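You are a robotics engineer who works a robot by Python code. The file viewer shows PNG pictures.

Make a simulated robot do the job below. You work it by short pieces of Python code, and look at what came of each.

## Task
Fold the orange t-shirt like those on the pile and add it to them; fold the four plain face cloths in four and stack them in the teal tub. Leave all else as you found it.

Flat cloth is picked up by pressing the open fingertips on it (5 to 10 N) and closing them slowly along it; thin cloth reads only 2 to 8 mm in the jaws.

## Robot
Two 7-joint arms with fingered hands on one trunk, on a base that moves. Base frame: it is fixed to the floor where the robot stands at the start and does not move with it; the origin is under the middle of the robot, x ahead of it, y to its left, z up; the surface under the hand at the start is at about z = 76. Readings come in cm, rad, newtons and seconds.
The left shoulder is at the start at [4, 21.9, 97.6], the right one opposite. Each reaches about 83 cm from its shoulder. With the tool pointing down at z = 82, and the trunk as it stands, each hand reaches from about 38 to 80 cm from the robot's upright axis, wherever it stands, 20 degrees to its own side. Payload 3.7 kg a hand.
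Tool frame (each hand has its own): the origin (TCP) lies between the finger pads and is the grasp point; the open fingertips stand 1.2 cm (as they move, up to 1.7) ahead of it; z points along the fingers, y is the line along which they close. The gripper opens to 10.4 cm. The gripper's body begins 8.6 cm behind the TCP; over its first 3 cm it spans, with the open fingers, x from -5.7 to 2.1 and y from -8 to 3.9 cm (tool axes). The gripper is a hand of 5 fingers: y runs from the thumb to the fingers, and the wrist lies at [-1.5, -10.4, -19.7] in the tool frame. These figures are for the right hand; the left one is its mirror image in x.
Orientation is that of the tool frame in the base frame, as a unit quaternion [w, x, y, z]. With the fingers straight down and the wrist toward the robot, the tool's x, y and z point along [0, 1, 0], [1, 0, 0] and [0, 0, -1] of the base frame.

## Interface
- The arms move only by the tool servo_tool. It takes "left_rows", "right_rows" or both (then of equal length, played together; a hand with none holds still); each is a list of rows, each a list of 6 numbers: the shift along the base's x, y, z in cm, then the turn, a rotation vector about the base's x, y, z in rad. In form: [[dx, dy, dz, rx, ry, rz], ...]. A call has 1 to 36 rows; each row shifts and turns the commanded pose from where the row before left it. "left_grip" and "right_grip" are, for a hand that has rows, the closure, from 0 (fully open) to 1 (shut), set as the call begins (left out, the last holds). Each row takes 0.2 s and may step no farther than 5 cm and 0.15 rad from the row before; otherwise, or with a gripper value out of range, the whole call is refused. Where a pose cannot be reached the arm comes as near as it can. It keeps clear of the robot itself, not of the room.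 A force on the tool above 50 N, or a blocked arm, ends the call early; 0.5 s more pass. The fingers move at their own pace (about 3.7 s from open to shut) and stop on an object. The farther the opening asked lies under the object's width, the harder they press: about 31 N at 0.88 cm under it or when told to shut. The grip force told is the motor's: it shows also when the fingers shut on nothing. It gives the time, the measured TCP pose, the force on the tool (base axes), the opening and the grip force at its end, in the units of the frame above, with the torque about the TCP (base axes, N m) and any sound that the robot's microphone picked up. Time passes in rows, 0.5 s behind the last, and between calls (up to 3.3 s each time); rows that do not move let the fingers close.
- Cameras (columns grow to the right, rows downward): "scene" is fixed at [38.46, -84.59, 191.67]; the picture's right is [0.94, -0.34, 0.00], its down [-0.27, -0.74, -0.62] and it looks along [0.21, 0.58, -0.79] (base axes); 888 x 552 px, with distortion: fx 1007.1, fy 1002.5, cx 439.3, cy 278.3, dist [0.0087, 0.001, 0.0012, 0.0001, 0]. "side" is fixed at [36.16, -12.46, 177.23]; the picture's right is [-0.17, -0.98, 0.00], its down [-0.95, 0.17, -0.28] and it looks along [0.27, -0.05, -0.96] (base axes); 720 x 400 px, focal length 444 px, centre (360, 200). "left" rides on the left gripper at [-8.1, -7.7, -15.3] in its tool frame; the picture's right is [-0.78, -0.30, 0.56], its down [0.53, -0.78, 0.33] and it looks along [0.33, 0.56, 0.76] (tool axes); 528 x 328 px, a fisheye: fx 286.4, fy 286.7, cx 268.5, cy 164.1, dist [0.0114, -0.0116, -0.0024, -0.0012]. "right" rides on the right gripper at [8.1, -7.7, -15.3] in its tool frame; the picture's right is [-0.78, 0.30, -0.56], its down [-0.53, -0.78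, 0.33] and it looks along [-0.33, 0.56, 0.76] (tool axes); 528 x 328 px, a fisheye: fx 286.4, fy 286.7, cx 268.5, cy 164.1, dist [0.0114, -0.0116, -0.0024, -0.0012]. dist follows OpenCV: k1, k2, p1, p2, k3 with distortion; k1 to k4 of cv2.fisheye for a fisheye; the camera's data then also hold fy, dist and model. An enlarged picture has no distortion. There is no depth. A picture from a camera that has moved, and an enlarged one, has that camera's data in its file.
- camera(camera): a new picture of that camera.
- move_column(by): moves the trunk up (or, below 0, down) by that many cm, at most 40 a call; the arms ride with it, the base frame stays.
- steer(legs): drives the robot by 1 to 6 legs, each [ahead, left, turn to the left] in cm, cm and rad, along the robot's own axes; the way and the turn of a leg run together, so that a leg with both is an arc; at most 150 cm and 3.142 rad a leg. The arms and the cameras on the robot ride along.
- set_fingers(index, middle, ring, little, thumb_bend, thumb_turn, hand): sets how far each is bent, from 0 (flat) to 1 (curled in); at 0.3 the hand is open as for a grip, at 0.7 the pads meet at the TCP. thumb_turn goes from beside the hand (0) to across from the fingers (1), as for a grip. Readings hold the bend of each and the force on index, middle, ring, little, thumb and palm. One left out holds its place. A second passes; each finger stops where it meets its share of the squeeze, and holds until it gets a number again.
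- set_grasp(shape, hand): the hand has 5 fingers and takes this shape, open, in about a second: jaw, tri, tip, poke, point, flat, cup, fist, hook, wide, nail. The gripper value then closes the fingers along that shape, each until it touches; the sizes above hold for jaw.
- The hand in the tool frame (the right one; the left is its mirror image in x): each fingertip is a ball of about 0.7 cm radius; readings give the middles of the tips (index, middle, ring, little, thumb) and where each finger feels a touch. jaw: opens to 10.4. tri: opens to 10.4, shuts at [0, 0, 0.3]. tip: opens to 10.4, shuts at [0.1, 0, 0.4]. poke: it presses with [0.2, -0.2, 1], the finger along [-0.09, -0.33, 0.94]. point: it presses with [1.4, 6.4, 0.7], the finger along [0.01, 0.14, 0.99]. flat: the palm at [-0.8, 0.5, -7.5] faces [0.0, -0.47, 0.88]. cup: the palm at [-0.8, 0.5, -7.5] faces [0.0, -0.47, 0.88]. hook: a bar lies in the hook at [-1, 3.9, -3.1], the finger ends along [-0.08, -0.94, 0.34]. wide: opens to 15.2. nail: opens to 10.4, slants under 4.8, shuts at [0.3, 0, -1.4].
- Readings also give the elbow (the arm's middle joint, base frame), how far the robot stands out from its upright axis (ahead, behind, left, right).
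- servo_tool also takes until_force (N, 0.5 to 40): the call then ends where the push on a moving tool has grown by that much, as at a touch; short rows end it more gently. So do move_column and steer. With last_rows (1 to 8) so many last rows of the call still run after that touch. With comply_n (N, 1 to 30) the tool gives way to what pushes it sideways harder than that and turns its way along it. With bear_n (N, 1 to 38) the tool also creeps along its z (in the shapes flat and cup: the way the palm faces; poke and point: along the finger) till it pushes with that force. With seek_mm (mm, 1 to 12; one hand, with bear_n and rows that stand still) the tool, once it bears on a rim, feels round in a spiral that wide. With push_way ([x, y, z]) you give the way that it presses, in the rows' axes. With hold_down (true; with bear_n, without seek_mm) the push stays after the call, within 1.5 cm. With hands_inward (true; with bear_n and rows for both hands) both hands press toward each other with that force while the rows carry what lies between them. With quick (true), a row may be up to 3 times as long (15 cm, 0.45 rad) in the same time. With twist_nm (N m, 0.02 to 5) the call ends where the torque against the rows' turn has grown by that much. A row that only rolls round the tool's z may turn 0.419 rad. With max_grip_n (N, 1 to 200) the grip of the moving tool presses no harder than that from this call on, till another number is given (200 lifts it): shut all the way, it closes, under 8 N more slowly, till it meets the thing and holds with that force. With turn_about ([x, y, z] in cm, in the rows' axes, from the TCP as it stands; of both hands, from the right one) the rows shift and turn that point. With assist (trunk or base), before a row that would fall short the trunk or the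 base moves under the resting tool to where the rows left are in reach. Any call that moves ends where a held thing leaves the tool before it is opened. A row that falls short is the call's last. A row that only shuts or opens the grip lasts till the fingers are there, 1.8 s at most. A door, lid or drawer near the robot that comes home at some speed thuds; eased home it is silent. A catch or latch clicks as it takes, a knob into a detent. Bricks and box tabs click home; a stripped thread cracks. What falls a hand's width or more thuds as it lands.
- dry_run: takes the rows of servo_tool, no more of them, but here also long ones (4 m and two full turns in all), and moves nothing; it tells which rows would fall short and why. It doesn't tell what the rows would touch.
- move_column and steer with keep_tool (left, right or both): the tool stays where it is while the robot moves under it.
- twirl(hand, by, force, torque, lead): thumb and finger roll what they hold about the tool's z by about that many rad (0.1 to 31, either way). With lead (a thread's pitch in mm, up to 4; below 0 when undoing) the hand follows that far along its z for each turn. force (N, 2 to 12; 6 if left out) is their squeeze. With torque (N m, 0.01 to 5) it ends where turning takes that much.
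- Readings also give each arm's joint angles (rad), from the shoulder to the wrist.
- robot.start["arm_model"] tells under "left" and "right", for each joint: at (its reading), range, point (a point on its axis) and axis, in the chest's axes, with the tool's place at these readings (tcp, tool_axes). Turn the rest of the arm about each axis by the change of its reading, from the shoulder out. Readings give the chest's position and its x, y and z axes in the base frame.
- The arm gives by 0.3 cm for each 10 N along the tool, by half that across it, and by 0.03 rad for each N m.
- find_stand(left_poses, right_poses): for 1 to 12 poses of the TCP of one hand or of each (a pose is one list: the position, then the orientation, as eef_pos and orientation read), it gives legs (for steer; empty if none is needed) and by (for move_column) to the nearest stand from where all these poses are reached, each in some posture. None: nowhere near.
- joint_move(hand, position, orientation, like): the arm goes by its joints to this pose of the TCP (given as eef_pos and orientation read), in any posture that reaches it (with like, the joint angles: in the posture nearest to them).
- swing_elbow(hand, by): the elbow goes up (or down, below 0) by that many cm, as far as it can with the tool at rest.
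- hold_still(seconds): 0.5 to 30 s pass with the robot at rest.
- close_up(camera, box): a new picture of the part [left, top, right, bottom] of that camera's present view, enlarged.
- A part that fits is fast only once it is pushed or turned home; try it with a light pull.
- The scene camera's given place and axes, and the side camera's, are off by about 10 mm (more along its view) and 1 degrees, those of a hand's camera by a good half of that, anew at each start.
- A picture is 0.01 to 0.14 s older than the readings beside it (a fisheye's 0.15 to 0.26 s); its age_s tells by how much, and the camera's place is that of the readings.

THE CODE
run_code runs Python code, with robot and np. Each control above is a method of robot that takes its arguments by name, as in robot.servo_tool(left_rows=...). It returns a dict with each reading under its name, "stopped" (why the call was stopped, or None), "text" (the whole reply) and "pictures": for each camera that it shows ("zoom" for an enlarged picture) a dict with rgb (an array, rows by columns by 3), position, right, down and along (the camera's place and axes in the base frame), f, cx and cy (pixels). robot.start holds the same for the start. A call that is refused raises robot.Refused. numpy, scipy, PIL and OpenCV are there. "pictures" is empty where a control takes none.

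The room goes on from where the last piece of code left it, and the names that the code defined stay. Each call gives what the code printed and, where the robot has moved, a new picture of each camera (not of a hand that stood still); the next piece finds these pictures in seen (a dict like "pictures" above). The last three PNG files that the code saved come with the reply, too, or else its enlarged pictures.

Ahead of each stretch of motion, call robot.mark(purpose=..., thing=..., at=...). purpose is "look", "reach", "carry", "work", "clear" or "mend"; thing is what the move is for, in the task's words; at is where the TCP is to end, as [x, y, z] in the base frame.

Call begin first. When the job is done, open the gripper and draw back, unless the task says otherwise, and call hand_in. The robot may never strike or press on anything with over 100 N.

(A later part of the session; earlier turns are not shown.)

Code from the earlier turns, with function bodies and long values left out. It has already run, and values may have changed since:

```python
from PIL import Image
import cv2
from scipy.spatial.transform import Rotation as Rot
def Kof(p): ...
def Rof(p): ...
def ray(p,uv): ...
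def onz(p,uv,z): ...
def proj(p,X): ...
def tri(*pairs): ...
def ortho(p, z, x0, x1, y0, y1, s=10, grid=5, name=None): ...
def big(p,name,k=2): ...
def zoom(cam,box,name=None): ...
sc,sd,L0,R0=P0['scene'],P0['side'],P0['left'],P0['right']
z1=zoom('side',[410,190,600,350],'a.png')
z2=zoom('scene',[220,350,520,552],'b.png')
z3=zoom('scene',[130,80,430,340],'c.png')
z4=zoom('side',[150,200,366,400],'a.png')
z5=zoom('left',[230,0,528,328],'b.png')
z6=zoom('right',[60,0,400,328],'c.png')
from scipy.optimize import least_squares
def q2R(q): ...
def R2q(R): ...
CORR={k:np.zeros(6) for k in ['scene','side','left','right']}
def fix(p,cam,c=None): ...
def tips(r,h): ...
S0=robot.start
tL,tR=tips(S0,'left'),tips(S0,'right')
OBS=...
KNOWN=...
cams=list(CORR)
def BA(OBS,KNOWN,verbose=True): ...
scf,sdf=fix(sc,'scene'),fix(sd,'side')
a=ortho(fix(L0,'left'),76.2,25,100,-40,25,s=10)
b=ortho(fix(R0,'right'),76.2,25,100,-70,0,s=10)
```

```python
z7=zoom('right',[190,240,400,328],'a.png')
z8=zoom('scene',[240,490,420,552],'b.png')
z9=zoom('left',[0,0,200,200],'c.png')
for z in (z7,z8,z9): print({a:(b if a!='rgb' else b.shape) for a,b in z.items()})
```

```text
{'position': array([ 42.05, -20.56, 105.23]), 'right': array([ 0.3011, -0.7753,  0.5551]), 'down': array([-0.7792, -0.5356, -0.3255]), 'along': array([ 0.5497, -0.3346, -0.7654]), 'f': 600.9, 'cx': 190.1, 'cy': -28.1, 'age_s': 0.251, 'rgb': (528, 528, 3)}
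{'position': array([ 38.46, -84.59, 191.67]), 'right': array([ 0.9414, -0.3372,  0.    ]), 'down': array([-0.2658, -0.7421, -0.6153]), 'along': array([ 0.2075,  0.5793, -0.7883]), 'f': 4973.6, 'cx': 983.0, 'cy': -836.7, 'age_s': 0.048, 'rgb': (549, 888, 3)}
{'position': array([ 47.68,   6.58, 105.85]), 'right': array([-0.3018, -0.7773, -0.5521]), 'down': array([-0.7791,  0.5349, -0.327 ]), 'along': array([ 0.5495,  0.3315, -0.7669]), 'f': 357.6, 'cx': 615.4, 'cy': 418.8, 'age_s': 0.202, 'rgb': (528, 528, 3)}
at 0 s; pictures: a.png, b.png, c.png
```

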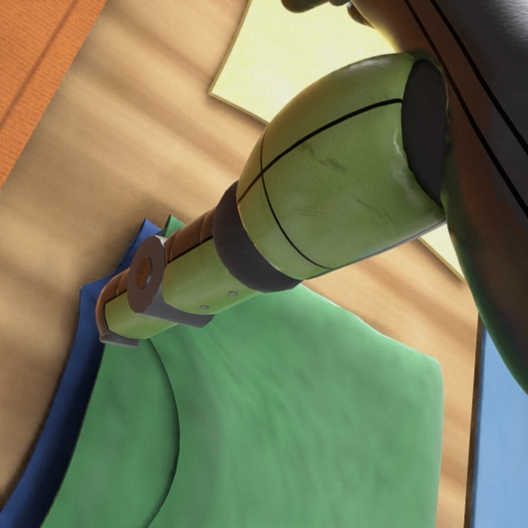

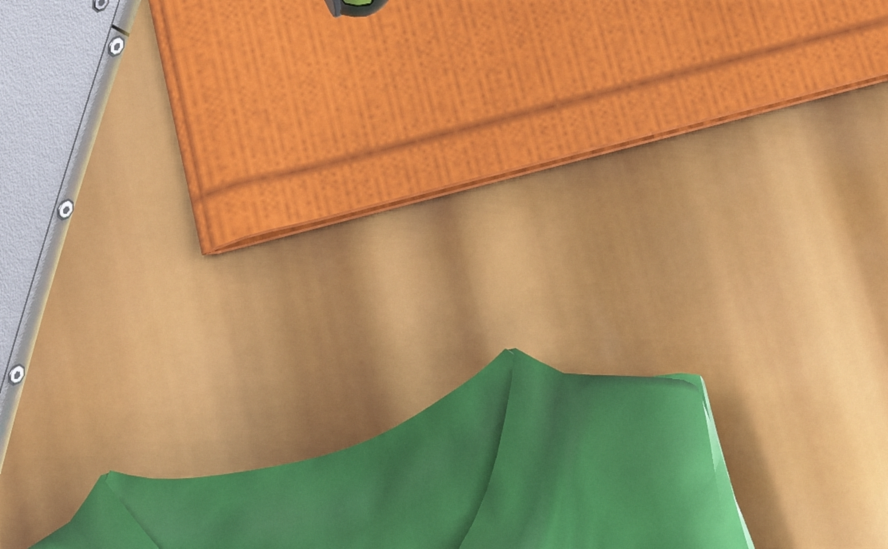

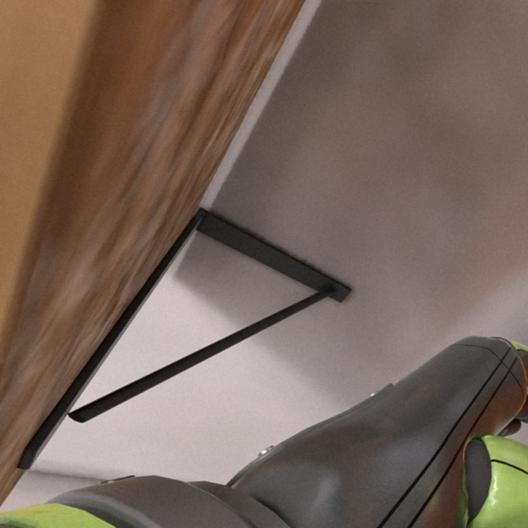

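```python
F=lambda p,c:fix(p,c)
print('green far shoulder',tri((F(z8,'scene'),(703,376)),(F(z7,'right'),(171,214))))
print('green far fold corner',tri((F(z1,'side'),(466,129)),(F(z7,'right'),(440,362))))
for z in (79,80,81):
    print(z,onz(F(z8,'scene'),[(512,349),(108,472),(703,376)],z).round(1).tolist(),onz(F(z1,'side'),[(466,129),(520,325),(300,367),(300,153)],z).round(1).tolist())
# bracket 1: plane through (88.8,35.5) perpendicular to wall
def onplane(p,uv,P,n):
    d=ray(p,uv);o=np.array(p['position']);return o+d*(((np.array(P)-o)@n)/(d@n))[:,None]
nW=np.array([np.sin(np.radians(3.7)),np.cos(np.radians(3.7)),0])
print('bracket',onplane(F(z9,'left'),[(200,208),(345,297),(333,291),(75,416),(22,467)],(88.8,35.0,100),nW).round(1))
print('base front',[onz(scf,[(175,465),(130,438),(70,435)],z).round(0).tolist() for z in (15,25,35)])
print('base side view',[onz(sdf,[(292,398),(385,376),(408,398)],z).round(0).tolist() for z in (15,25,35)])
print('basket',[onz(sdf,[(112,270),(110,385),(200,378)],z).round(0).tolist() for z in (0,25)])
print('wall foot',onz(sdf,[(96,300),(92,380)],0).round(0), onz(scf,[(0,252),(200,213)],0).round(0))
AM=S0['arm_model']
def FK(h,q):
    m=AM[h];T=np.eye(4);pts=[];axs=[]
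    for i in range(7):
        a=np.array(m['axis'][i]);a/=np.linalg.norm(a);p=np.array(m['point'][i])
        pts.append(T[:3,:3]@p+T[:3,3]);axs.append(T[:3,:3]@a)
        Ti=np.eye(4);Ti[:3,:3]=Rot.from_rotvec(a*(q[i]-m['at'][i])).as_matrix();Ti[:3,3]=p-Ti[:3,:3]@p
        T=T@Ti
    return T[:3,:3]@m['tcp']+T[:3,3],T[:3,:3]@np.array(m['tool_axes']).T,np.array(pts),np.array(axs)
RD=np.array([[0,1,0],[1,0,0],[0,0,-1.]]).T
def ORI(yaw=0,tilt=0,roll=0):
    # yaw about z (deg); tilt>0: fingers point forward; roll about forward axis
    return (Rot.from_euler('z',yaw,degrees=True)*Rot.from_euler('y',-tilt,degrees=True)*Rot.from_euler('x',roll,degrees=True)).as_matrix()@RD
def IK(h,pos,R,base=(0,0,0),cz=97.54,q0=None):
    Rb=Rot.from_euler('z',base[2]).as_matrix()
    p=Rb.T@(np.array(pos,float)-[base[0]+.16,base[1],cz]);Rt=Rb.T@R
    rg=np.array(AM[h]['range']);q0=np.array(AM[h]['at'] if q0 is None else q0)
    def f(q):
        a,b,_,_=FK(h,q);return np.r_[a-p,30*Rot.from_matrix(b@Rt.T).as_rotvec(),.05*(q-q0)]
    s=least_squares(f,np.clip(q0,rg[:,0]+.06,rg[:,1]-.06),bounds=(rg[:,0]+.05,rg[:,1]-.05))
    pts=FK(h,s.x)[2]@Rb.T+[base[0]+.16,base[1],cz]
    return s.x,float(np.linalg.norm(s.fun[:6])),pts
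for h,p,b in [('left',(80,3.5,77),(0,0,0)),('left',(80,3.5,77),(8,-5,0)),('left',(80,3.5,77),(10,-8,0)),('right',(70,-27.5,77),(8,-5,0)),('left',(50,6,78),(8,-5,0)),('right',(56,-27,78),(8,-5,0)),('left',(34,6,77),(0,-5,0)),('left',(34,6,77),(-8,-5,0)),('right',(40,-26,77),(-8,-5,0))]:
    q,e,pts=IK(h,p,ORI(-4),b);print(h,p,b,round(e,2),q.round(2),pts[3].round(0),pts[5].round(0))
print(robot.find_stand(left_poses=[[80,3.5,77]+R2q(ORI(-4)),[50,6,78]+R2q(ORI(-4,25))],right_poses=[[70,-27.5,77]+R2q(ORI(-4)),[56,-27,78]+R2q(ORI(-4,20))])['text'])
print(robot.find_stand(left_poses=[[34,6,77]+R2q(ORI(-4)),[65,4,79]+R2q(ORI(-4,0))],right_poses=[[40,-26,77]+R2q(ORI(-4)),[54,-27,78]+R2q(ORI(-4,0))])['text'])
zoom('scene',[0,380,280,552],'a.png');
```

```text
green far shoulder (array([ 49.27, -35.59,  78.36]), [0.03, 0.03])
green far fold corner (array([ 48.46, -54.84,  79.46]), [0.04, 0.04])
79 [[45.1, -33.6, 79.0], [35.2, -33.3, 79.0], [49.2, -35.9, 79.0]] [[48.5, -55.1, 79.0], [31.4, -54.6, 79.0], [31.4, -35.4, 79.0], [49.0, -40.0, 79.0]]
80 [[45.0, -34.1, 80.0], [35.3, -33.8, 80.0], [49.1, -36.3, 80.0]] [[48.4, -54.6, 80.0], [31.5, -54.2, 80.0], [31.4, -35.2, 80.0], [48.9, -39.7, 80.0]]
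81 [[45.0, -34.6, 81.0], [35.3, -34.3, 81.0], [49.0, -36.8, 81.0]] [[48.2, -54.2, 81.0], [31.5, -53.7, 81.0], [31.5, -34.9, 81.0], [48.7, -39.4, 81.0]]
bracket [[ 89.7  34.9 107.8]
 [ 88.   35.1  96.4]
 [ 88.   35.1  97.6]
 [ 67.7  36.4 107.2]
 [ 64.3  36.6 107.7]]
base front [[[22.0, 17.0, 15.0], [14.0, 26.0, 15.0], [4.0, 31.0, 15.0]], [[23.0, 11.0, 25.0], [16.0, 20.0, 25.0], [5.0, 24.0, 25.0]], [[23.0, 6.0, 35.0], [17.0, 14.0, 35.0], [7.0, 18.0, 35.0]]]
base side view [[[20.0, 16.0, 15.0], [21.0, -16.0, 15.0], [13.0, -22.0, 15.0]], [[21.0, 14.0, 25.0], [22.0, -16.0, 25.0], [14.0, -22.0, 25.0]], [[22.0, 13.0, 35.0], [23.0, -15.0, 35.0], [16.0, -21.0, 35.0]]]
basket [[[77.0, 83.0, 0.0], [34.0, 85.0, 0.0], [31.0, 51.0, 0.0]], [[72.0, 70.0, 25.0], [35.0, 71.0, 25.0], [32.0, 43.0, 25.0]]]
wall foot [[67. 89.  0.]
 [37. 91.  0.]] [[-9. 98.  0.]
 [40. 94.  0.]]
left (80, 3.5, 77) (0, 0, 0) 5.54 [ 1.52 -0.18 -1.28  0.13  1.07 -0.84  0.32] [35. 14. 97.] [63.  7. 96.]
left (80, 3.5, 77) (8, -5, 0) 0.0 [ 1.43  0.11 -1.18  0.69  0.89 -1.12  0.51] [44. 19. 94.] [70.  6. 97.]
left (80, 3.5, 77) (10, -8, 0) 0.0 [ 1.39  0.27 -1.18  0.93  0.88 -1.18  0.57] [45. 21. 93.] [70.  6. 97.]
right (70, -27.5, 77) (8, -5, 0) 0.0 [ 1.2   0.67 -1.02  1.49 -2.34  1.38 -2.39] [ 37. -45.  89.] [ 59. -28.  97.]
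left (50, 6, 78) (8, -5, 0) 0.0 [ 1.21  0.71 -1.17  2.29  0.82 -1.73  1.29] [36. 36. 89.] [40.  8. 98.]
right (56, -27, 78) (8, -5, 0) 0.0 [ 1.07  0.93 -0.95  2.12 -2.3   1.58 -2.1 ] [ 30. -51.  89.] [ 45. -28.  98.]
left (34, 6, 77) (0, -5, 0) 2.18 [ 1.08  0.63 -1.1   2.46  0.78 -1.96  1.38] [28. 34. 86.] [26.  7. 97.]
left (34, 6, 77) (-8, -5, 0) 0.0 [ 1.19  0.71 -1.19  2.29  0.79 -1.71  1.29] [20. 36. 89.] [24.  8. 97.]
right (40, -26, 77) (-8, -5, 0) 0.0 [ 1.05  0.9  -0.97  2.12 -2.34  1.58 -2.08] [ 15. -51.  88.] [ 29. -27.  97.]
legs: [[22.5, -15.0, 0.0]]
by: 20.0
legs: [[7.5, -7.5, 0.0]]
by: -20.0
at 0 s; pictures: scene, side, a.png
```

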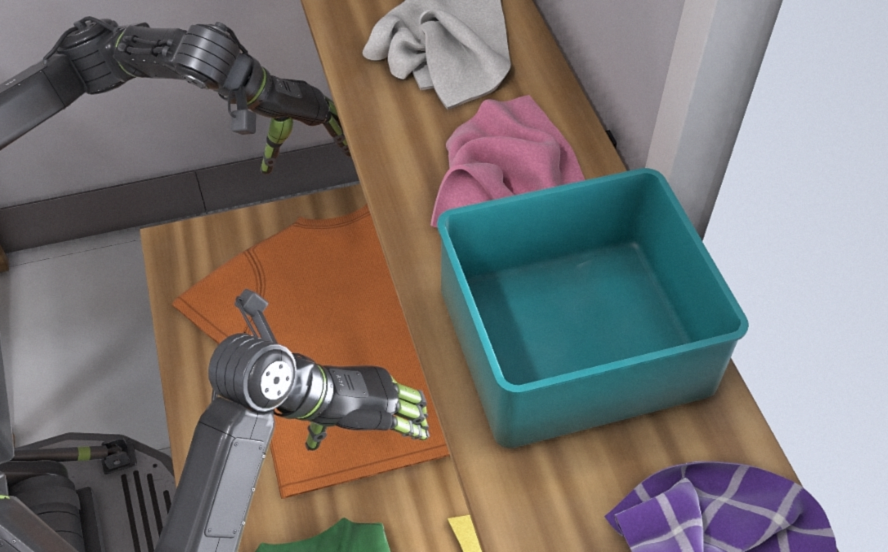

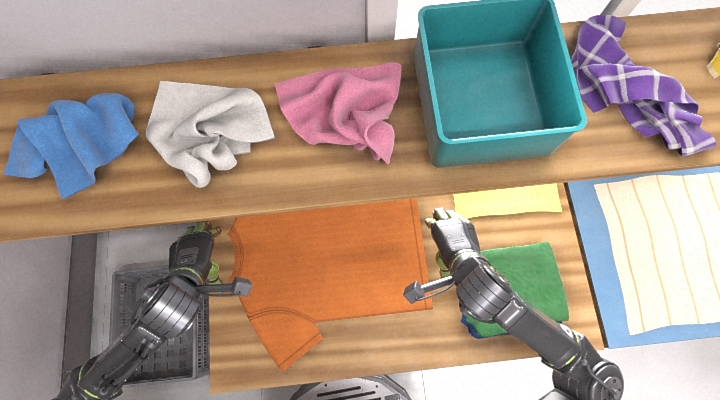

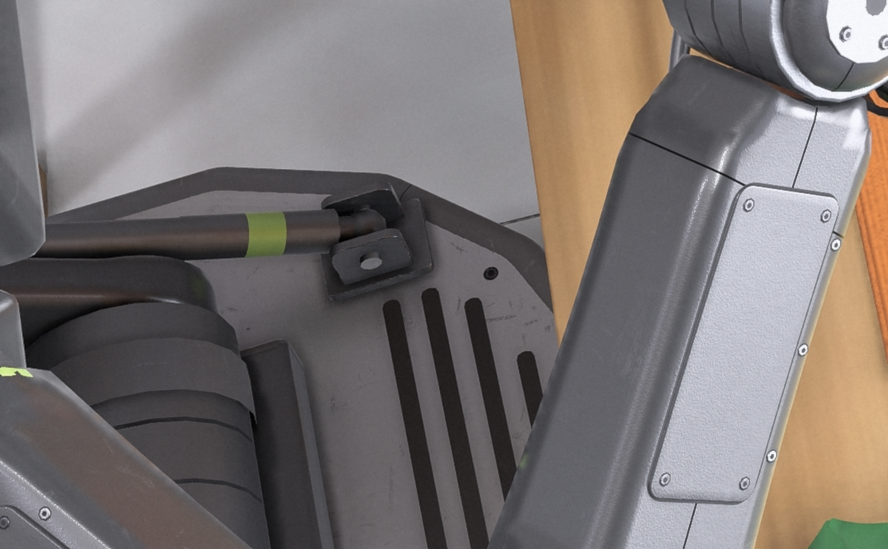

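```python
from scipy.spatial.transform import Slerp
from scipy.interpolate import PchipInterpolator
ST=dict(S0)
def upd(r):
    ST.update({k:v for k,v in r.items() if k!='pictures'}); return r
def pose(h): return np.array(ST[h+'_eef_pos'],float),q2R(ST[h+'_orientation'])
def ypr(R):
    e=Rot.from_matrix(R@RD.T).as_euler('ZYX',degrees=True); return np.round([e[0],-e[1],e[2]],1)
def show(r=None,hs=('left','right')):
    if r is not None and r.get('stopped'): print('STOPPED:',r['stopped'])
    for h in hs:
        print(h,np.round(ST[h+'_eef_pos'],2),'ytr',ypr(pose(h)[1]),'F',ST[h+'_wrist_force'],'open',ST[h+'_opening'],'gf',ST[h+'_grip_force'],'ff',ST[h+'_finger forces'],'elb',np.round(ST[h+'_elbow']),'q',np.round(ST[h+'_joint angles'],2))
    if r is not None:
        ex=[l for l in r['text'].split('\n') if not l.startswith(('left_','right_','chest','stands','trunk','robot x','clock'))]
        if ex: print(ex)
    print('base',ST['robot x, y, heading'],'chest z',ST['chest position'][2],'t',ST['clock'])
def plan(W,v=2.5,w=.11,n=None,start=None,ease=True):
    # W: {hand:[(pos,R),...]} same number of waypoints per hand; smooth path through them
    hs=list(W);P={};Rs={}
    for h in hs:
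        p0,R0_=pose(h) if start is None else start[h]
        P[h]=[np.array(p0,float)];Rs[h]=[R0_]
        for p,R in W[h]:
            P[h].append(P[h][-1] if p is None else np.array(p,float));Rs[h].append(Rs[h][-1] if R is None else R)
    m=len(P[hs[0]]);d=[]
    for i in range(1,m):
        d.append(max(.3,*[max(np.linalg.norm(P[h][i]-P[h][i-1])/v,Rot.from_matrix(Rs[h][i]@Rs[h][i-1].T).magnitude()/w) for h in hs]))
    t=np.r_[0,np.cumsum(d)];N=n or max(2,int(np.ceil(t[-1]*(1.2 if ease else 1))))
    s=np.linspace(0,1,N+1)
    if ease: s=.6*s+.4*(3*s**2-2*s**3)
    s=np.clip(s*t[-1],0,t[-1]);out={}
    for h in hs:
        X=PchipInterpolator(t,np.array(P[h]))(s);Q=Slerp(t,Rot.from_matrix(np.array(Rs[h])))(s)
        out[h]=np.c_[np.diff(X,axis=0),(Q[1:]*Q[:-1].inv()).as_rotvec()].round(4).tolist()
    return out
def run(rows,grip=None,**kw):
    N=len(next(iter(rows.values())));k=int(np.ceil(N/36));c=int(np.ceil(N/k))
    for i in range(0,N,c):
        a={h+'_rows':rows[h][i:i+c] for h in rows}
        if grip is not None and i==0:
            for h in rows:
                g=grip.get(h) if isinstance(grip,dict) else grip
                if g is not None: a[h+'_grip']=g
        r=upd(robot.servo_tool(**a,**kw))
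        if r['stopped']: break
    return r
def go(W,grip=None,v=2.5,w=.11,n=None,ease=True,**kw): return run(plan(W,v,w,n,ease=ease),grip,**kw)
def dry(W):
    a={}
    for h in W:
        p,R=pose(h);rows=[]
        for p2,R2 in W[h]:
            R2=R if R2 is None else R2
            rows.append(list(np.array(p2)-p)+list(Rot.from_matrix(R2@R.T).as_rotvec()));p,R=np.array(p2,float),R2
        a[h+'_rows']=[[float(x) for x in r] for r in rows]
    print(robot.dry_run(**a)['text'])
dry({'left':[((34,6,82),ORI(-4)),((34,6,77.3),ORI(-4)),((50,5,86),ORI(-4,-5)),((65,4,79),ORI(-4,-20))],
     'right':[((41,-25.5,82),ORI(-4)),((41,-25.5,77.3),ORI(-4)),((48,-26,82),ORI(-4,-5)),((54,-27,79),ORI(-4,-20))]})
dry({'left':[((34,6,82),ORI(-25)),((34,6,77.3),ORI(-25)),((50,5,86),ORI(-10,-5)),((65,4,79),ORI(-4,-20))]})
for cz in (97.5,103,108,113):
  for b in [(0,0,0),(-4,-3,0),(-7,-5,0)]:
    o=[]
    for h,p,R in [('left',(34,6,77.3),ORI(-4)),('left',(65,4,79),ORI(-4,-20)),('right',(41,-25.5,77.3),ORI(-4)),('right',(54,-27,79),ORI(-4,-20))]:
        q,e,pts=IK(h,p,R,b,cz);o.append((round(e,1),q[[3,5]].round(2).tolist(),pts[3].round(0).tolist()))
    print(cz,b,o)
```

```text
every row is in reach
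left fingertips at the last pose, as now bent (base frame): [[70.2, 3.1, 76.8], [70.4, 4.8, 76.7], [70.7, 6.5, 77.1], [71.2, 7.9, 78.9], [59.3, 4.5, 80.9]]
right fingertips at the last pose, as now bent (base frame): [[59.3, -26.7, 76.9], [59.2, -28.4, 76.7], [59.2, -30.1, 77.1], [59.6, -31.7, 79.0], [48.3, -26.6, 80.9]]
every row is in reach
left fingertips at the last pose, as now bent (base frame): [[70.2, 3.1, 76.8], [70.4, 4.8, 76.7], [70.7, 6.5, 77.1], [71.2, 7.9, 78.9], [59.3, 4.5, 80.9]]
97.5 (0, 0, 0) [(0.1, [2.46, -1.96], [32.0, 35.0, 89.0]), (0.0, [0.44, -1.46], [35.0, 18.0, 97.0]), (0.0, [2.37, 1.5], [15.0, -51.0, 91.0]), (0.0, [1.5, 1.69], [27.0, -43.0, 91.0])]
97.5 (-4, -3, 0) [(0.0, [2.4, -1.84], [25.0, 36.0, 88.0]), (2.0, [0.13, -1.33], [31.0, 12.0, 99.0]), (0.0, [2.23, 1.58], [16.0, -51.0, 89.0]), (0.0, [1.3, 1.67], [26.0, -42.0, 92.0])]
97.5 (-7, -5, 0) [(0.0, [2.32, -1.74], [21.0, 36.0, 89.0]), (4.0, [0.13, -1.28], [28.0, 12.0, 99.0]), (0.0, [2.12, 1.6], [16.0, -50.0, 88.0]), (0.0, [1.11, 1.63], [25.0, -40.0, 93.0])]
103 (0, 0, 0) [(0.0, [2.44, -1.91], [29.0, 36.0, 89.0]), (0.0, [0.46, -1.37], [35.0, 18.0, 100.0]), (0.0, [2.34, 1.38], [14.0, -51.0, 95.0]), (0.0, [1.5, 1.58], [26.0, -43.0, 95.0])]
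103 (-4, -3, 0) [(0.0, [2.37, -1.75], [23.0, 37.0, 91.0]), (1.9, [0.13, -1.24], [31.0, 12.0, 102.0]), (0.0, [2.21, 1.47], [15.0, -51.0, 92.0]), (0.0, [1.3, 1.56], [26.0, -42.0, 95.0])]
103 (-7, -5, 0) [(0.0, [2.3, -1.64], [19.0, 37.0, 92.0]), (4.0, [0.13, -1.19], [28.0, 12.0, 102.0]), (0.0, [2.09, 1.49], [15.0, -50.0, 91.0]), (0.0, [1.11, 1.53], [25.0, -41.0, 96.0])]
108 (0, 0, 0) [(0.0, [2.38, -1.8], [27.0, 37.0, 92.0]), (0.0, [0.37, -1.27], [35.0, 17.0, 103.0]), (0.0, [2.29, 1.28], [14.0, -50.0, 98.0]), (0.0, [1.48, 1.48], [26.0, -43.0, 98.0])]
108 (-4, -3, 0) [(0.0, [2.31, -1.65], [21.0, 37.0, 93.0]), (2.2, [0.13, -1.15], [31.0, 12.0, 104.0]), (0.0, [2.16, 1.36], [14.0, -50.0, 96.0]), (0.0, [1.27, 1.47], [25.0, -42.0, 98.0])]
108 (-7, -5, 0) [(0.0, [2.24, -1.54], [18.0, 37.0, 94.0]), (4.3, [0.13, -1.11], [28.0, 12.0, 104.0]), (0.0, [2.05, 1.39], [14.0, -50.0, 94.0]), (0.0, [1.09, 1.44], [24.0, -40.0, 98.0])]
113 (0, 0, 0) [(0.0, [2.29, -1.68], [25.0, 37.0, 95.0]), (0.3, [0.13, -1.12], [34.0, 14.0, 107.0]), (0.0, [2.2, 1.19], [13.0, -50.0, 101.0]), (0.0, [1.43, 1.37], [25.0, -42.0, 101.0])]
113 (-4, -3, 0) [(0.0, [2.23, -1.54], [20.0, 37.0, 96.0]), (2.8, [0.13, -1.06], [31.0, 12.0, 107.0]), (0.0, [2.08, 1.26], [13.0, -50.0, 99.0]), (0.0, [1.22, 1.36], [24.0, -41.0, 101.0])]
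113 (-7, -5, 0) [(0.0, [2.16, -1.44], [16.0, 37.0, 97.0]), (4.9, [0.13, -1.03], [28.0, 12.0, 107.0]), (0.0, [1.97, 1.28], [13.0, -50.0, 97.0]), (0.0, [1.02, 1.33], [24.0, -40.0, 101.0])]
at 0 s; pictures: scene, side
```

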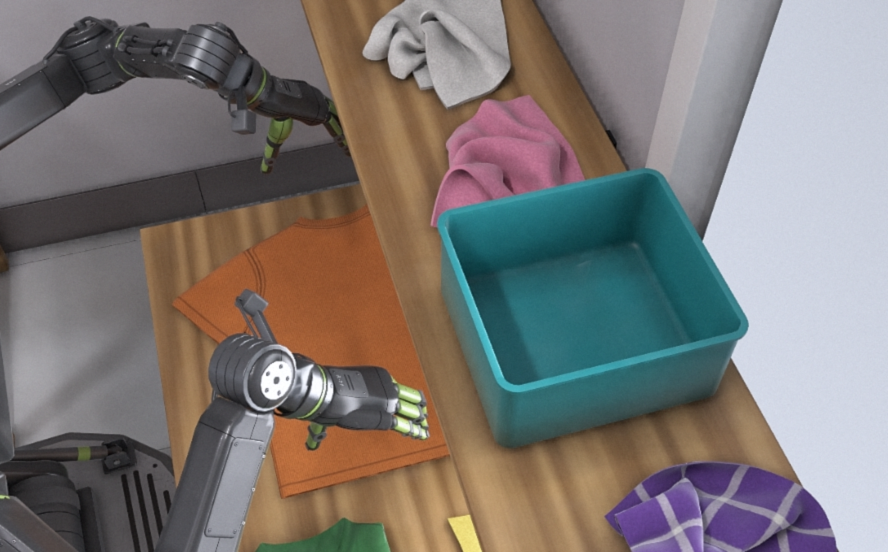

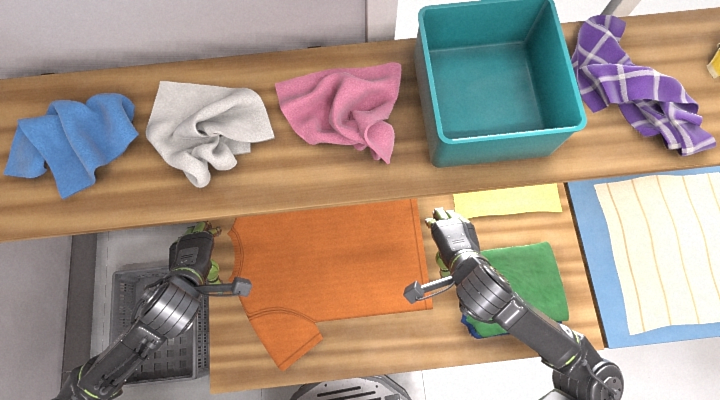

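```python
robot.mark(purpose='reach',thing='orange t-shirt',at=[35.2,5.9,77.3])
r=go({'left':[((40,7.5,84),ORI(-4)),((35.2,5.9,79.5),ORI(-4))],'right':[((43.5,-26,84),ORI(-4)),((41.7,-25,79.5),ORI(-4))]},grip=.69,v=2.6)
show(r);print(ST['left_fingertips'],ST['right_fingertips'])
def handzoom(h,name=None,half=70,X=None):
    p=robot.camera(camera=h)['pictures'][h]
    if X is None: X=pose(h)[0]+pose(h)[1][:,2]*1.5
    u,v=proj(fix(p,h),X)[0]
    return zoom(h,[int(max(0,u-half)),int(max(0,v-half)),int(min(528,u+half)),int(min(328,v+half))],name)
def both(name='a.png',half=70):
    a=handzoom('left',half=half);b=handzoom('right',half=half)
    H=max(a['rgb'].shape[0],b['rgb'].shape[0])
    pad=lambda m:np.pad(m,((0,H-m.shape[0]),(0,0),(0,0)))
    Image.fromarray(np.hstack([pad(a['rgb']),pad(b['rgb'])])).save(name);return a,b
za,zb=both()
```

```text
left [35.14  5.95 79.6 ] ytr [-3.8 -0.1  0.2] F [-0.1, -0.1, 0.1] open 3.16 gf 0.1 ff [0.0, 0.0, 0.0, 0.0, 0.0, 0.0] elb [32. 36. 98.] q [ 1.59  0.54 -1.5   2.44  1.01 -1.76  1.76]
right [ 41.64 -24.94  79.59] ytr [-3.8 -0.   0. ] F [0.2, -0.1, 0.1] open 3.15 gf 0.0 ff [0.0, 0.0, 0.0, 0.0, 0.1, 0.1] elb [ 17. -50.  91.] q [ 1.05  1.15 -0.89  2.35 -2.18  1.58 -2.04]
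["left joints allow a turn about the tool's z of: [4.538, -1.222]", "right joints allow a turn about the tool's z of: [5.236, -0.698]"]
base [-0.02, -0.03, -0.003] chest z 97.35 t 3.6
[[-0.63, 2.25, 0.39], [1.12, 2.27, 0.36], [2.66, 2.37, 0.0], [4.23, 2.67, -1.21], [0.06, -2.44, 0.34]] [[0.54, 2.28, 0.45], [-1.1, 2.31, 0.43], [-2.72, 2.48, 0.08], [-4.24, 2.61, -1.21], [0.04, -2.39, 0.25]]
at 4 s; pictures: scene, right, left, side, a.png
```

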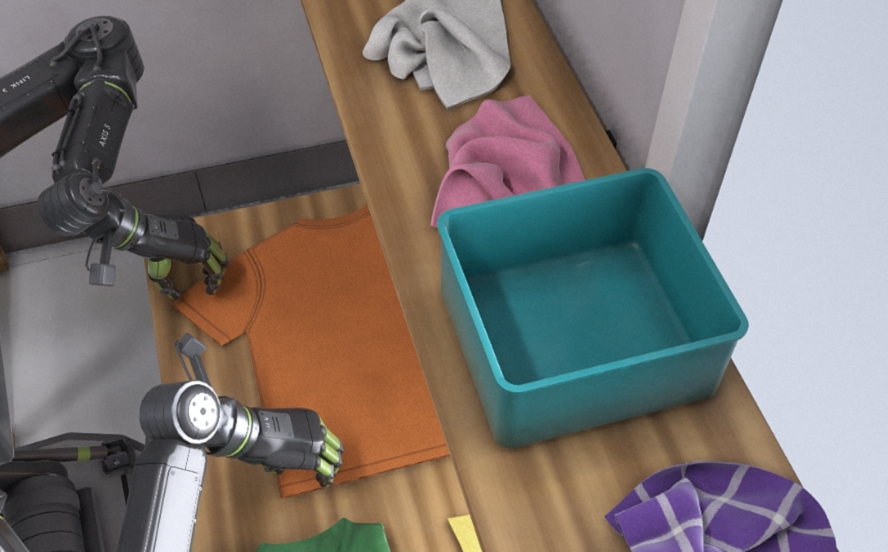

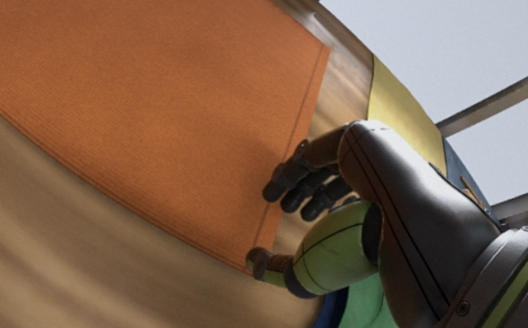

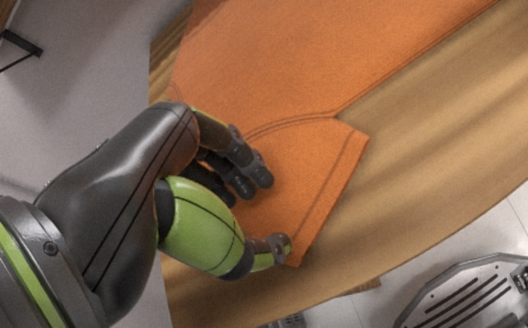

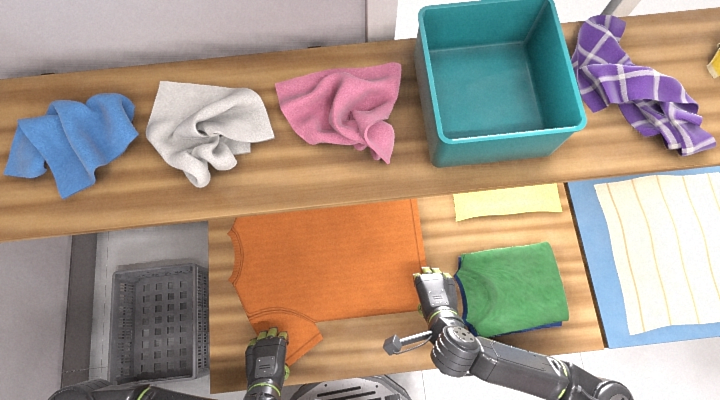

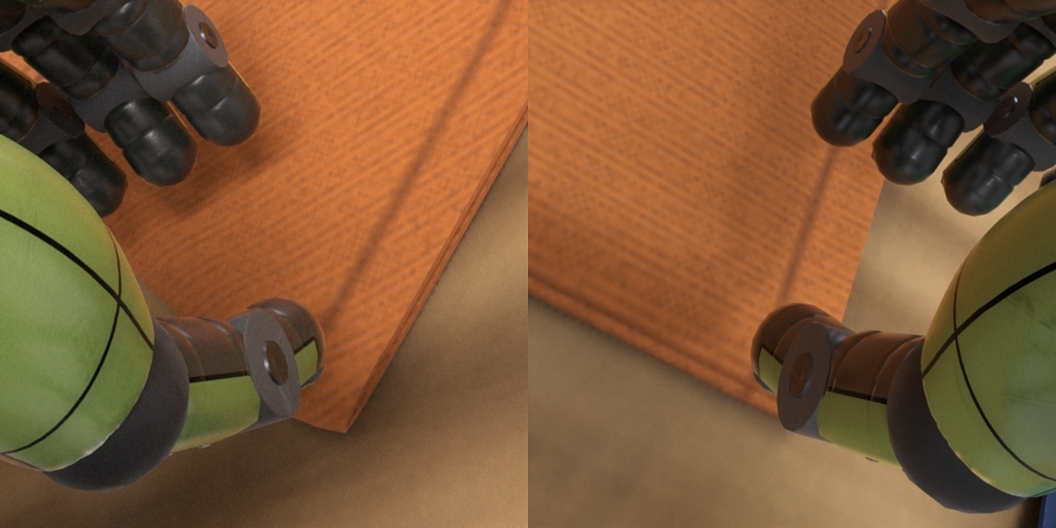

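```python
def landing(h,z=76.4,half=70,shift=(0,0,0)):
    zz=handzoom(h,half=half);p=fix(zz,h);im=zz['rgb'].copy();T=tips(ST,h)
    for i in (0,1,2,4):
        u,v=proj(p,T[i])[0];cv2.circle(im,(int(u),int(v)),3,(0,255,255),-1)
        X=T[i]+shift;X[2]=z
        u,v=proj(p,X)[0];cv2.circle(im,(int(u),int(v)),5,(0,255,0),2)
    return im
def hcat(ims,name):
    H=max(m.shape[0] for m in ims);Image.fromarray(np.hstack([np.pad(m,((0,H-m.shape[0]),(0,0),(0,0))) for m in ims])).save(name)
hcat([landing('left'),landing('right')],'a.png')
print(onz(fix(za,'left'),[(345,433)],76.3))
zp=zoom('side',[440,230,590,345],'b.png')
```

```text
[[31.69428738  6.77270669 76.3       ]]
at 4 s; pictures: a.png, b.png
```

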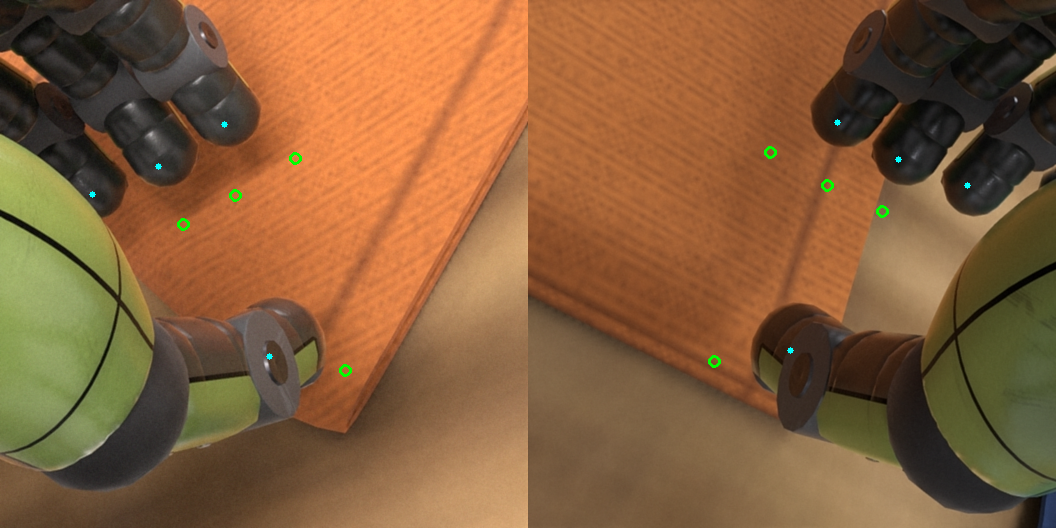

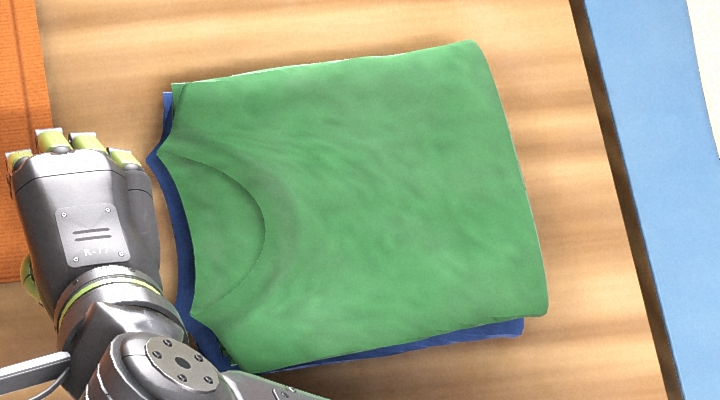

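```python
Z6=[0,0,0,0,0,0]
r=run({'left':[[0,0,-.8,0,0,0]]*2+[Z6]*5,'right':[[0,0,-.8,0,0,0]]*2+[Z6]*5},bear_n=6)
show(r)
```

```text
left [35.11  5.96 77.1 ] ytr [-3.8 -0.   0.2] F [-0.8, 0.3, 6.5] open 3.21 gf 0.0 ff [0.0, 0.1, 0.0, 0.1, 0.0, 0.0] elb [32. 37. 96.] q [ 1.54  0.54 -1.56  2.44  0.92 -1.74  1.77]
right [ 41.59 -24.99  77.09] ytr [-3.7  0.3  0. ] F [0.7, 0.3, 5.5] open 3.21 gf 0.0 ff [0.0, 0.0, 0.0, 0.0, 0.0, 0.0] elb [ 16. -50.  91.] q [ 0.98  1.16 -0.92  2.35 -2.26  1.52 -2.02]
["left joints allow a turn about the tool's z of: [4.538, -1.222]", "right joints allow a turn about the tool's z of: [5.236, -0.698]"]
base [-0.02, -0.03, -0.003] chest z 97.35 t 5.2
at 5 s; pictures: scene, right, left, side
```

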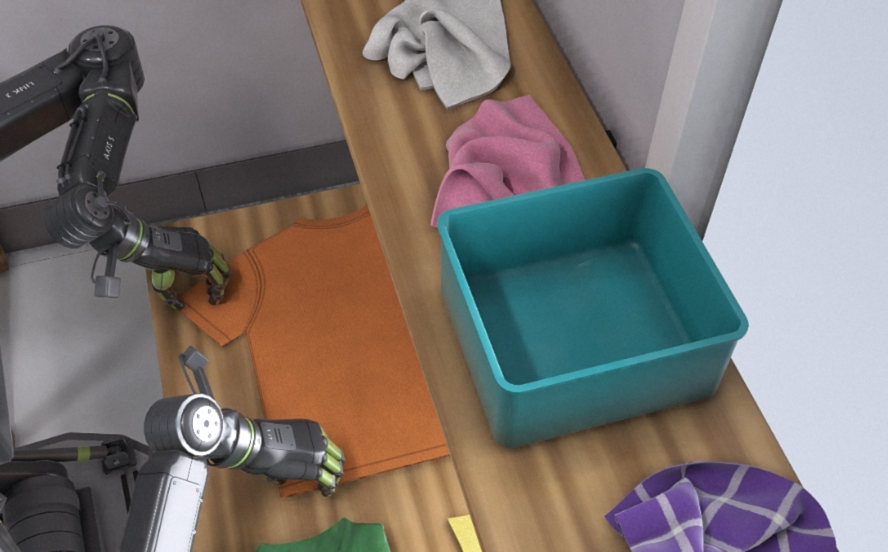

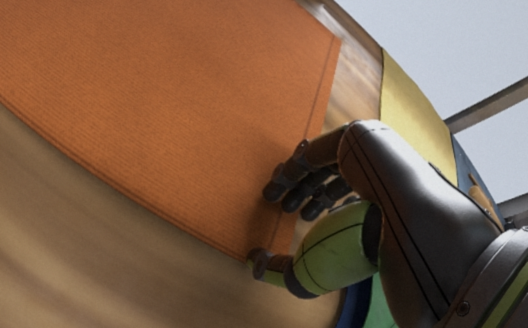

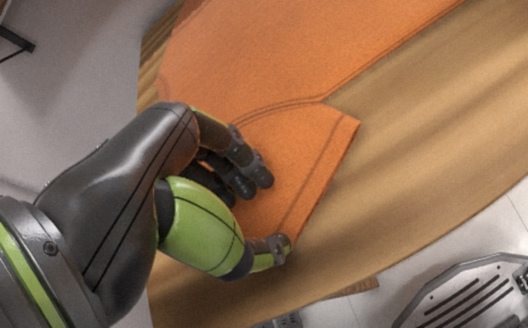

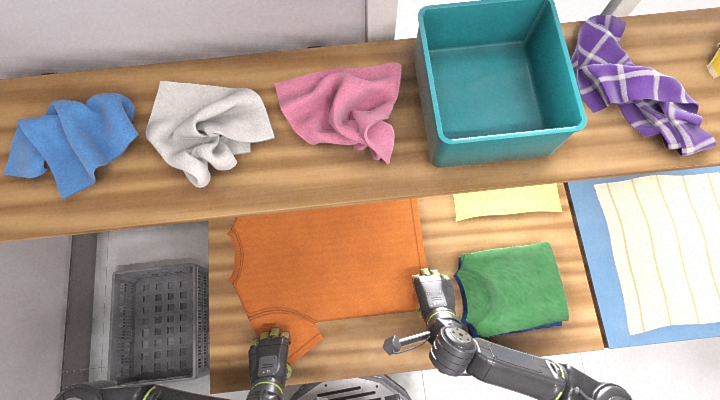

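```python
rows=[[.2,-.014,0,0,0,0]]*6+[Z6]*3
r=run({'left':rows,'right':rows},grip=1.0,bear_n=6)
show(r);print(ST['left_fingertips'],ST['right_fingertips'])
za,zb=both()
```

```text
left [36.25  5.9  77.22] ytr [-3.8  0.2  0.2] F [-0.3, -1.3, 5.4] open 0.0 gf 31.0 ff [0.0, 0.0, 0.1, 0.1, 0.1, 0.0] elb [32. 37. 97.] q [ 1.54  0.55 -1.56  2.4   0.91 -1.72  1.73]
right [ 42.78 -25.02  77.09] ytr [-3.7  0.2  0. ] F [-1.5, 1.0, 5.7] open 0.0 gf 30.6 ff [0.0, 0.0, 0.0, 0.0, 0.0, 0.0] elb [ 17. -50.  90.] q [ 0.99  1.14 -0.93  2.31 -2.26  1.51 -2.05]
["left joints allow a turn about the tool's z of: [4.538, -1.222]", "right joints allow a turn about the tool's z of: [5.236, -0.698]"]
base [-0.02, -0.03, -0.003] chest z 97.35 t 7.3
[[-0.7, 0.42, 0.5], [1.01, 0.39, 0.48], [2.71, -0.17, 0.11], [4.32, 0.17, -1.16], [-0.04, -0.72, 0.44]] [[0.66, 0.48, 0.41], [-1.29, 0.28, 0.46], [-2.77, 0.02, 0.01], [-4.32, 0.13, -1.23], [-0.16, -0.67, 0.41]]
at 7 s; pictures: scene, right, left, side, a.png
```

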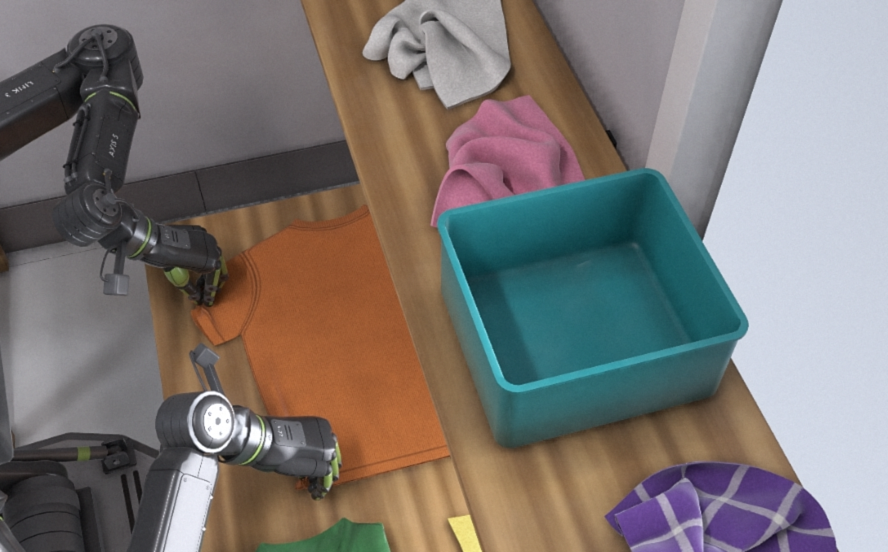

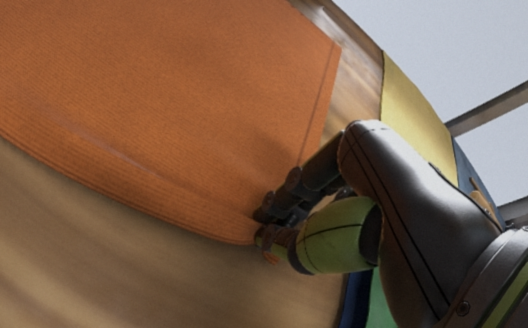

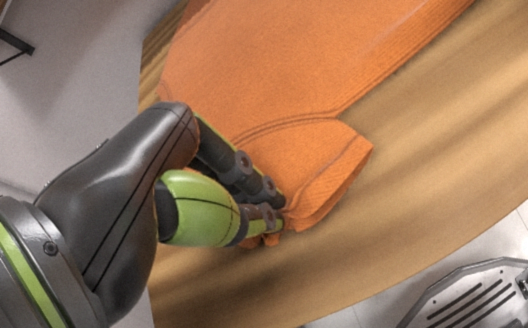

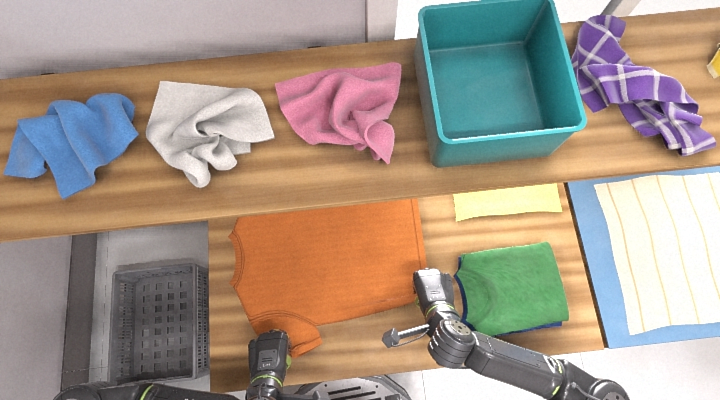

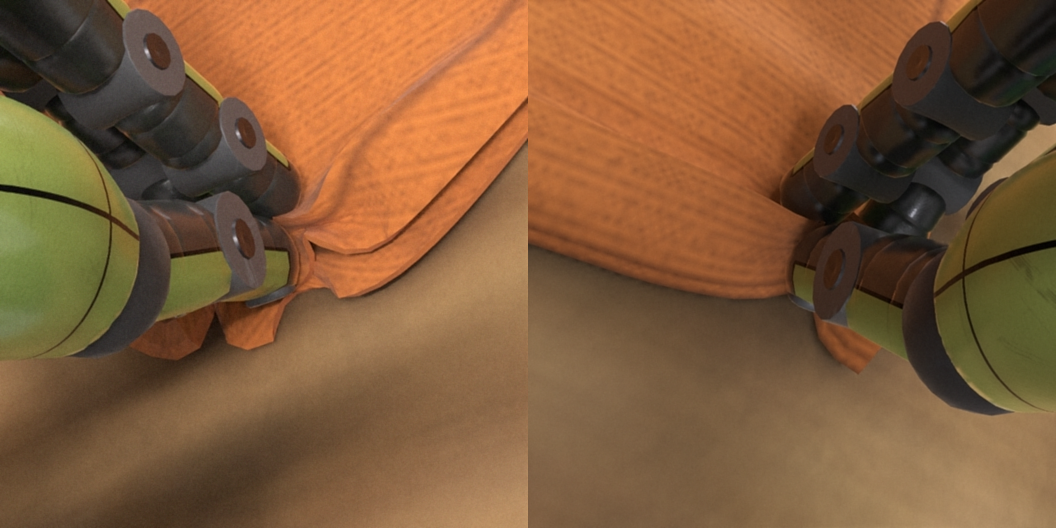

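```python
robot.mark(purpose='work',thing='orange t-shirt',at=[59.5,4.2,79])
r=go({'left':[((38.5,5.7,81.5),ORI(-4)),((43,5.4,85),ORI(-4,-4)),((48.5,5.0,86.3),ORI(-4,-8))],
      'right':[((43.3,-25.05,78.8),ORI(-4)),((44.6,-25.15,80.2),ORI(-4,-4)),((46.4,-25.3,80.8),ORI(-4,-8))]},v=1.6)
show(r)
za,zb=both(half=110)
zoom('scene',[140,200,460,520],'b.png');
```

```text
left [48.56  5.   86.04] ytr [-4.4 -7.9 -0.2] F [-0.3, 0.1, -0.2] open 0.0 gf 31.1 ff [0.1, 0.0, 0.0, 0.0, 0.0, 0.1] elb [ 33.  35. 101.] q [ 1.67  0.48 -1.38  1.81  1.23 -1.61  1.22]
right [ 46.45 -25.29  80.64] ytr [-4.2 -8.2  0.1] F [-0.2, -0.2, -0.4] open 0.0 gf 30.8 ff [0.0, 0.1, 0.0, 0.0, 0.1, 0.1] elb [ 22. -48.  91.] q [ 1.16  0.99 -0.91  2.05 -2.07  1.67 -2.2 ]
["left joints allow a turn about the tool's z of: [2.443, -2.094]", "right joints allow a turn about the tool's z of: [5.411, -0.698]"]
base [-0.02, -0.03, -0.003] chest z 97.51 t 10.4
at 11 s; pictures: scene, right, left, side, a.png, b.png
```

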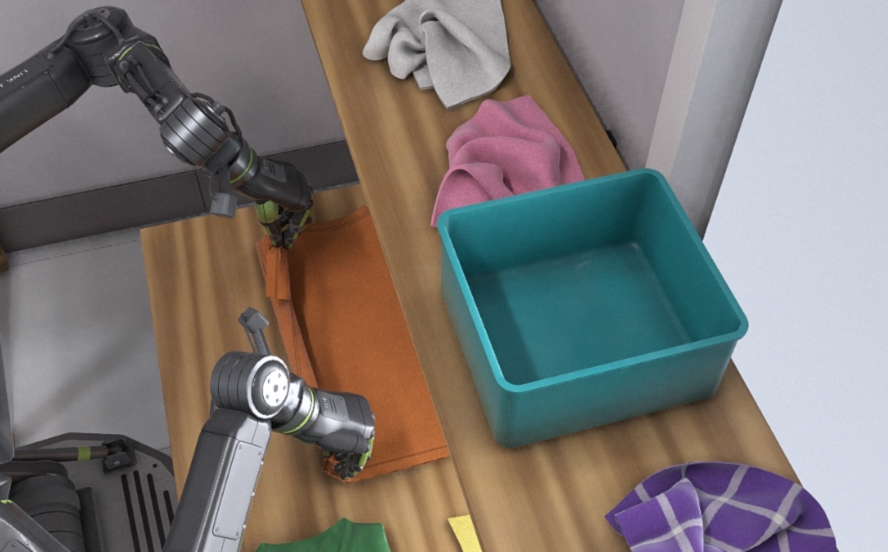

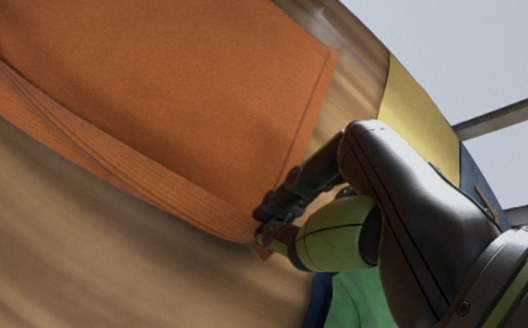

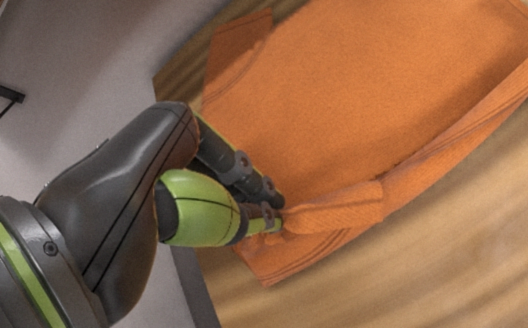

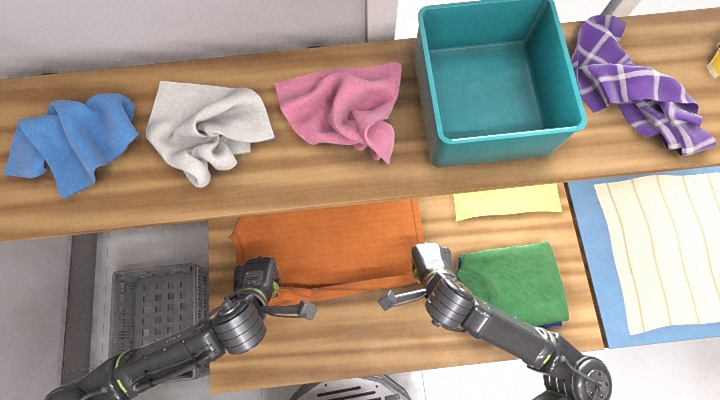

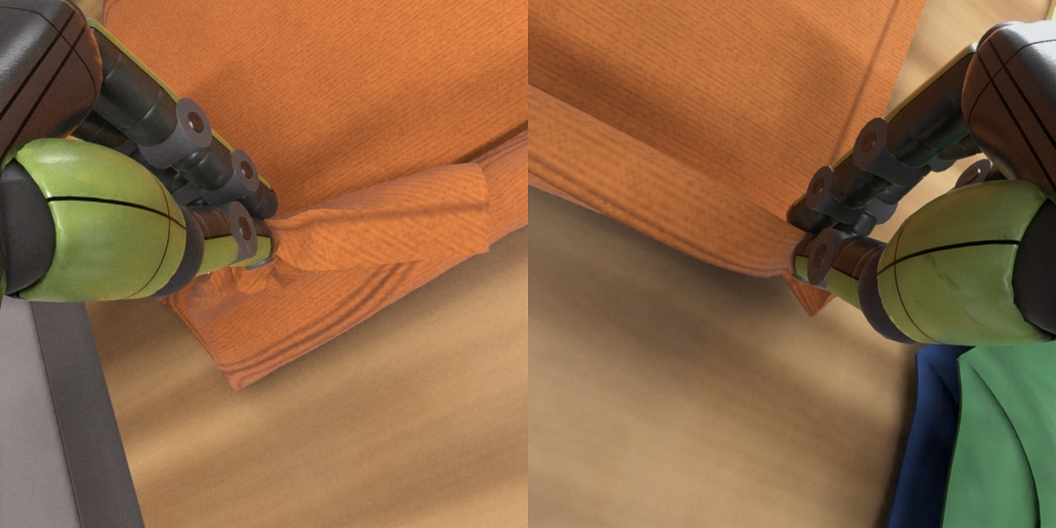

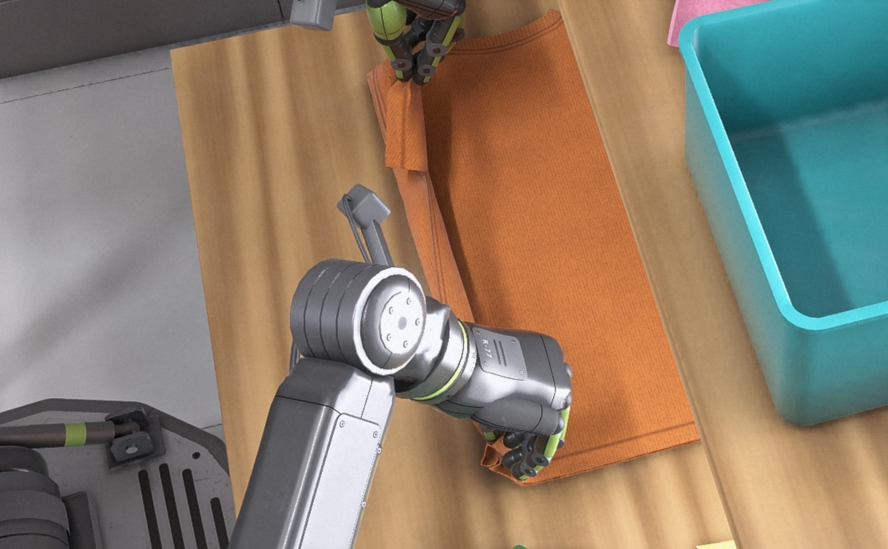

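```python
r=go({'left':[((54.5,4.6,84),ORI(-4,-12)),((60.3,4.2,79.3),ORI(-4,-16))],
      'right':[((48.6,-25.45,80.3),ORI(-4,-16)),((50.6,-25.6,79.0),ORI(-4,-24))]},v=1.6)
show(r)
za,zb=both(half=110)
zoom('scene',[140,200,460,520],'b.png');
```

```text
left [60.38  4.23 79.26] ytr [ -3.9 -16.    0. ] F [-0.3, -0.1, 0.1] open 0.0 gf 30.6 ff [0.0, 0.0, 0.1, 0.0, 0.1, 0.1] elb [35. 27. 98.] q [ 1.58  0.22 -1.44  1.1   1.25 -1.43  0.8 ]
right [ 50.59 -25.59  78.93] ytr [ -3.9 -23.6  -0.2] F [-0.9, -0.6, -0.1] open 0.0 gf 31.4 ff [0.0, 0.0, 0.0, 0.0, 0.0, 0.1] elb [ 27. -43.  91.] q [ 1.25  0.79 -0.97  1.62 -1.96  1.77 -2.41]
["left joints allow a turn about the tool's z of: [1.222, -1.047]", "right joints allow a turn about the tool's z of: [1.92, -0.524]"]
base [-0.02, -0.03, -0.003] chest z 97.51 t 13.5
at 14 s; pictures: scene, right, left, side, a.png, b.png
```

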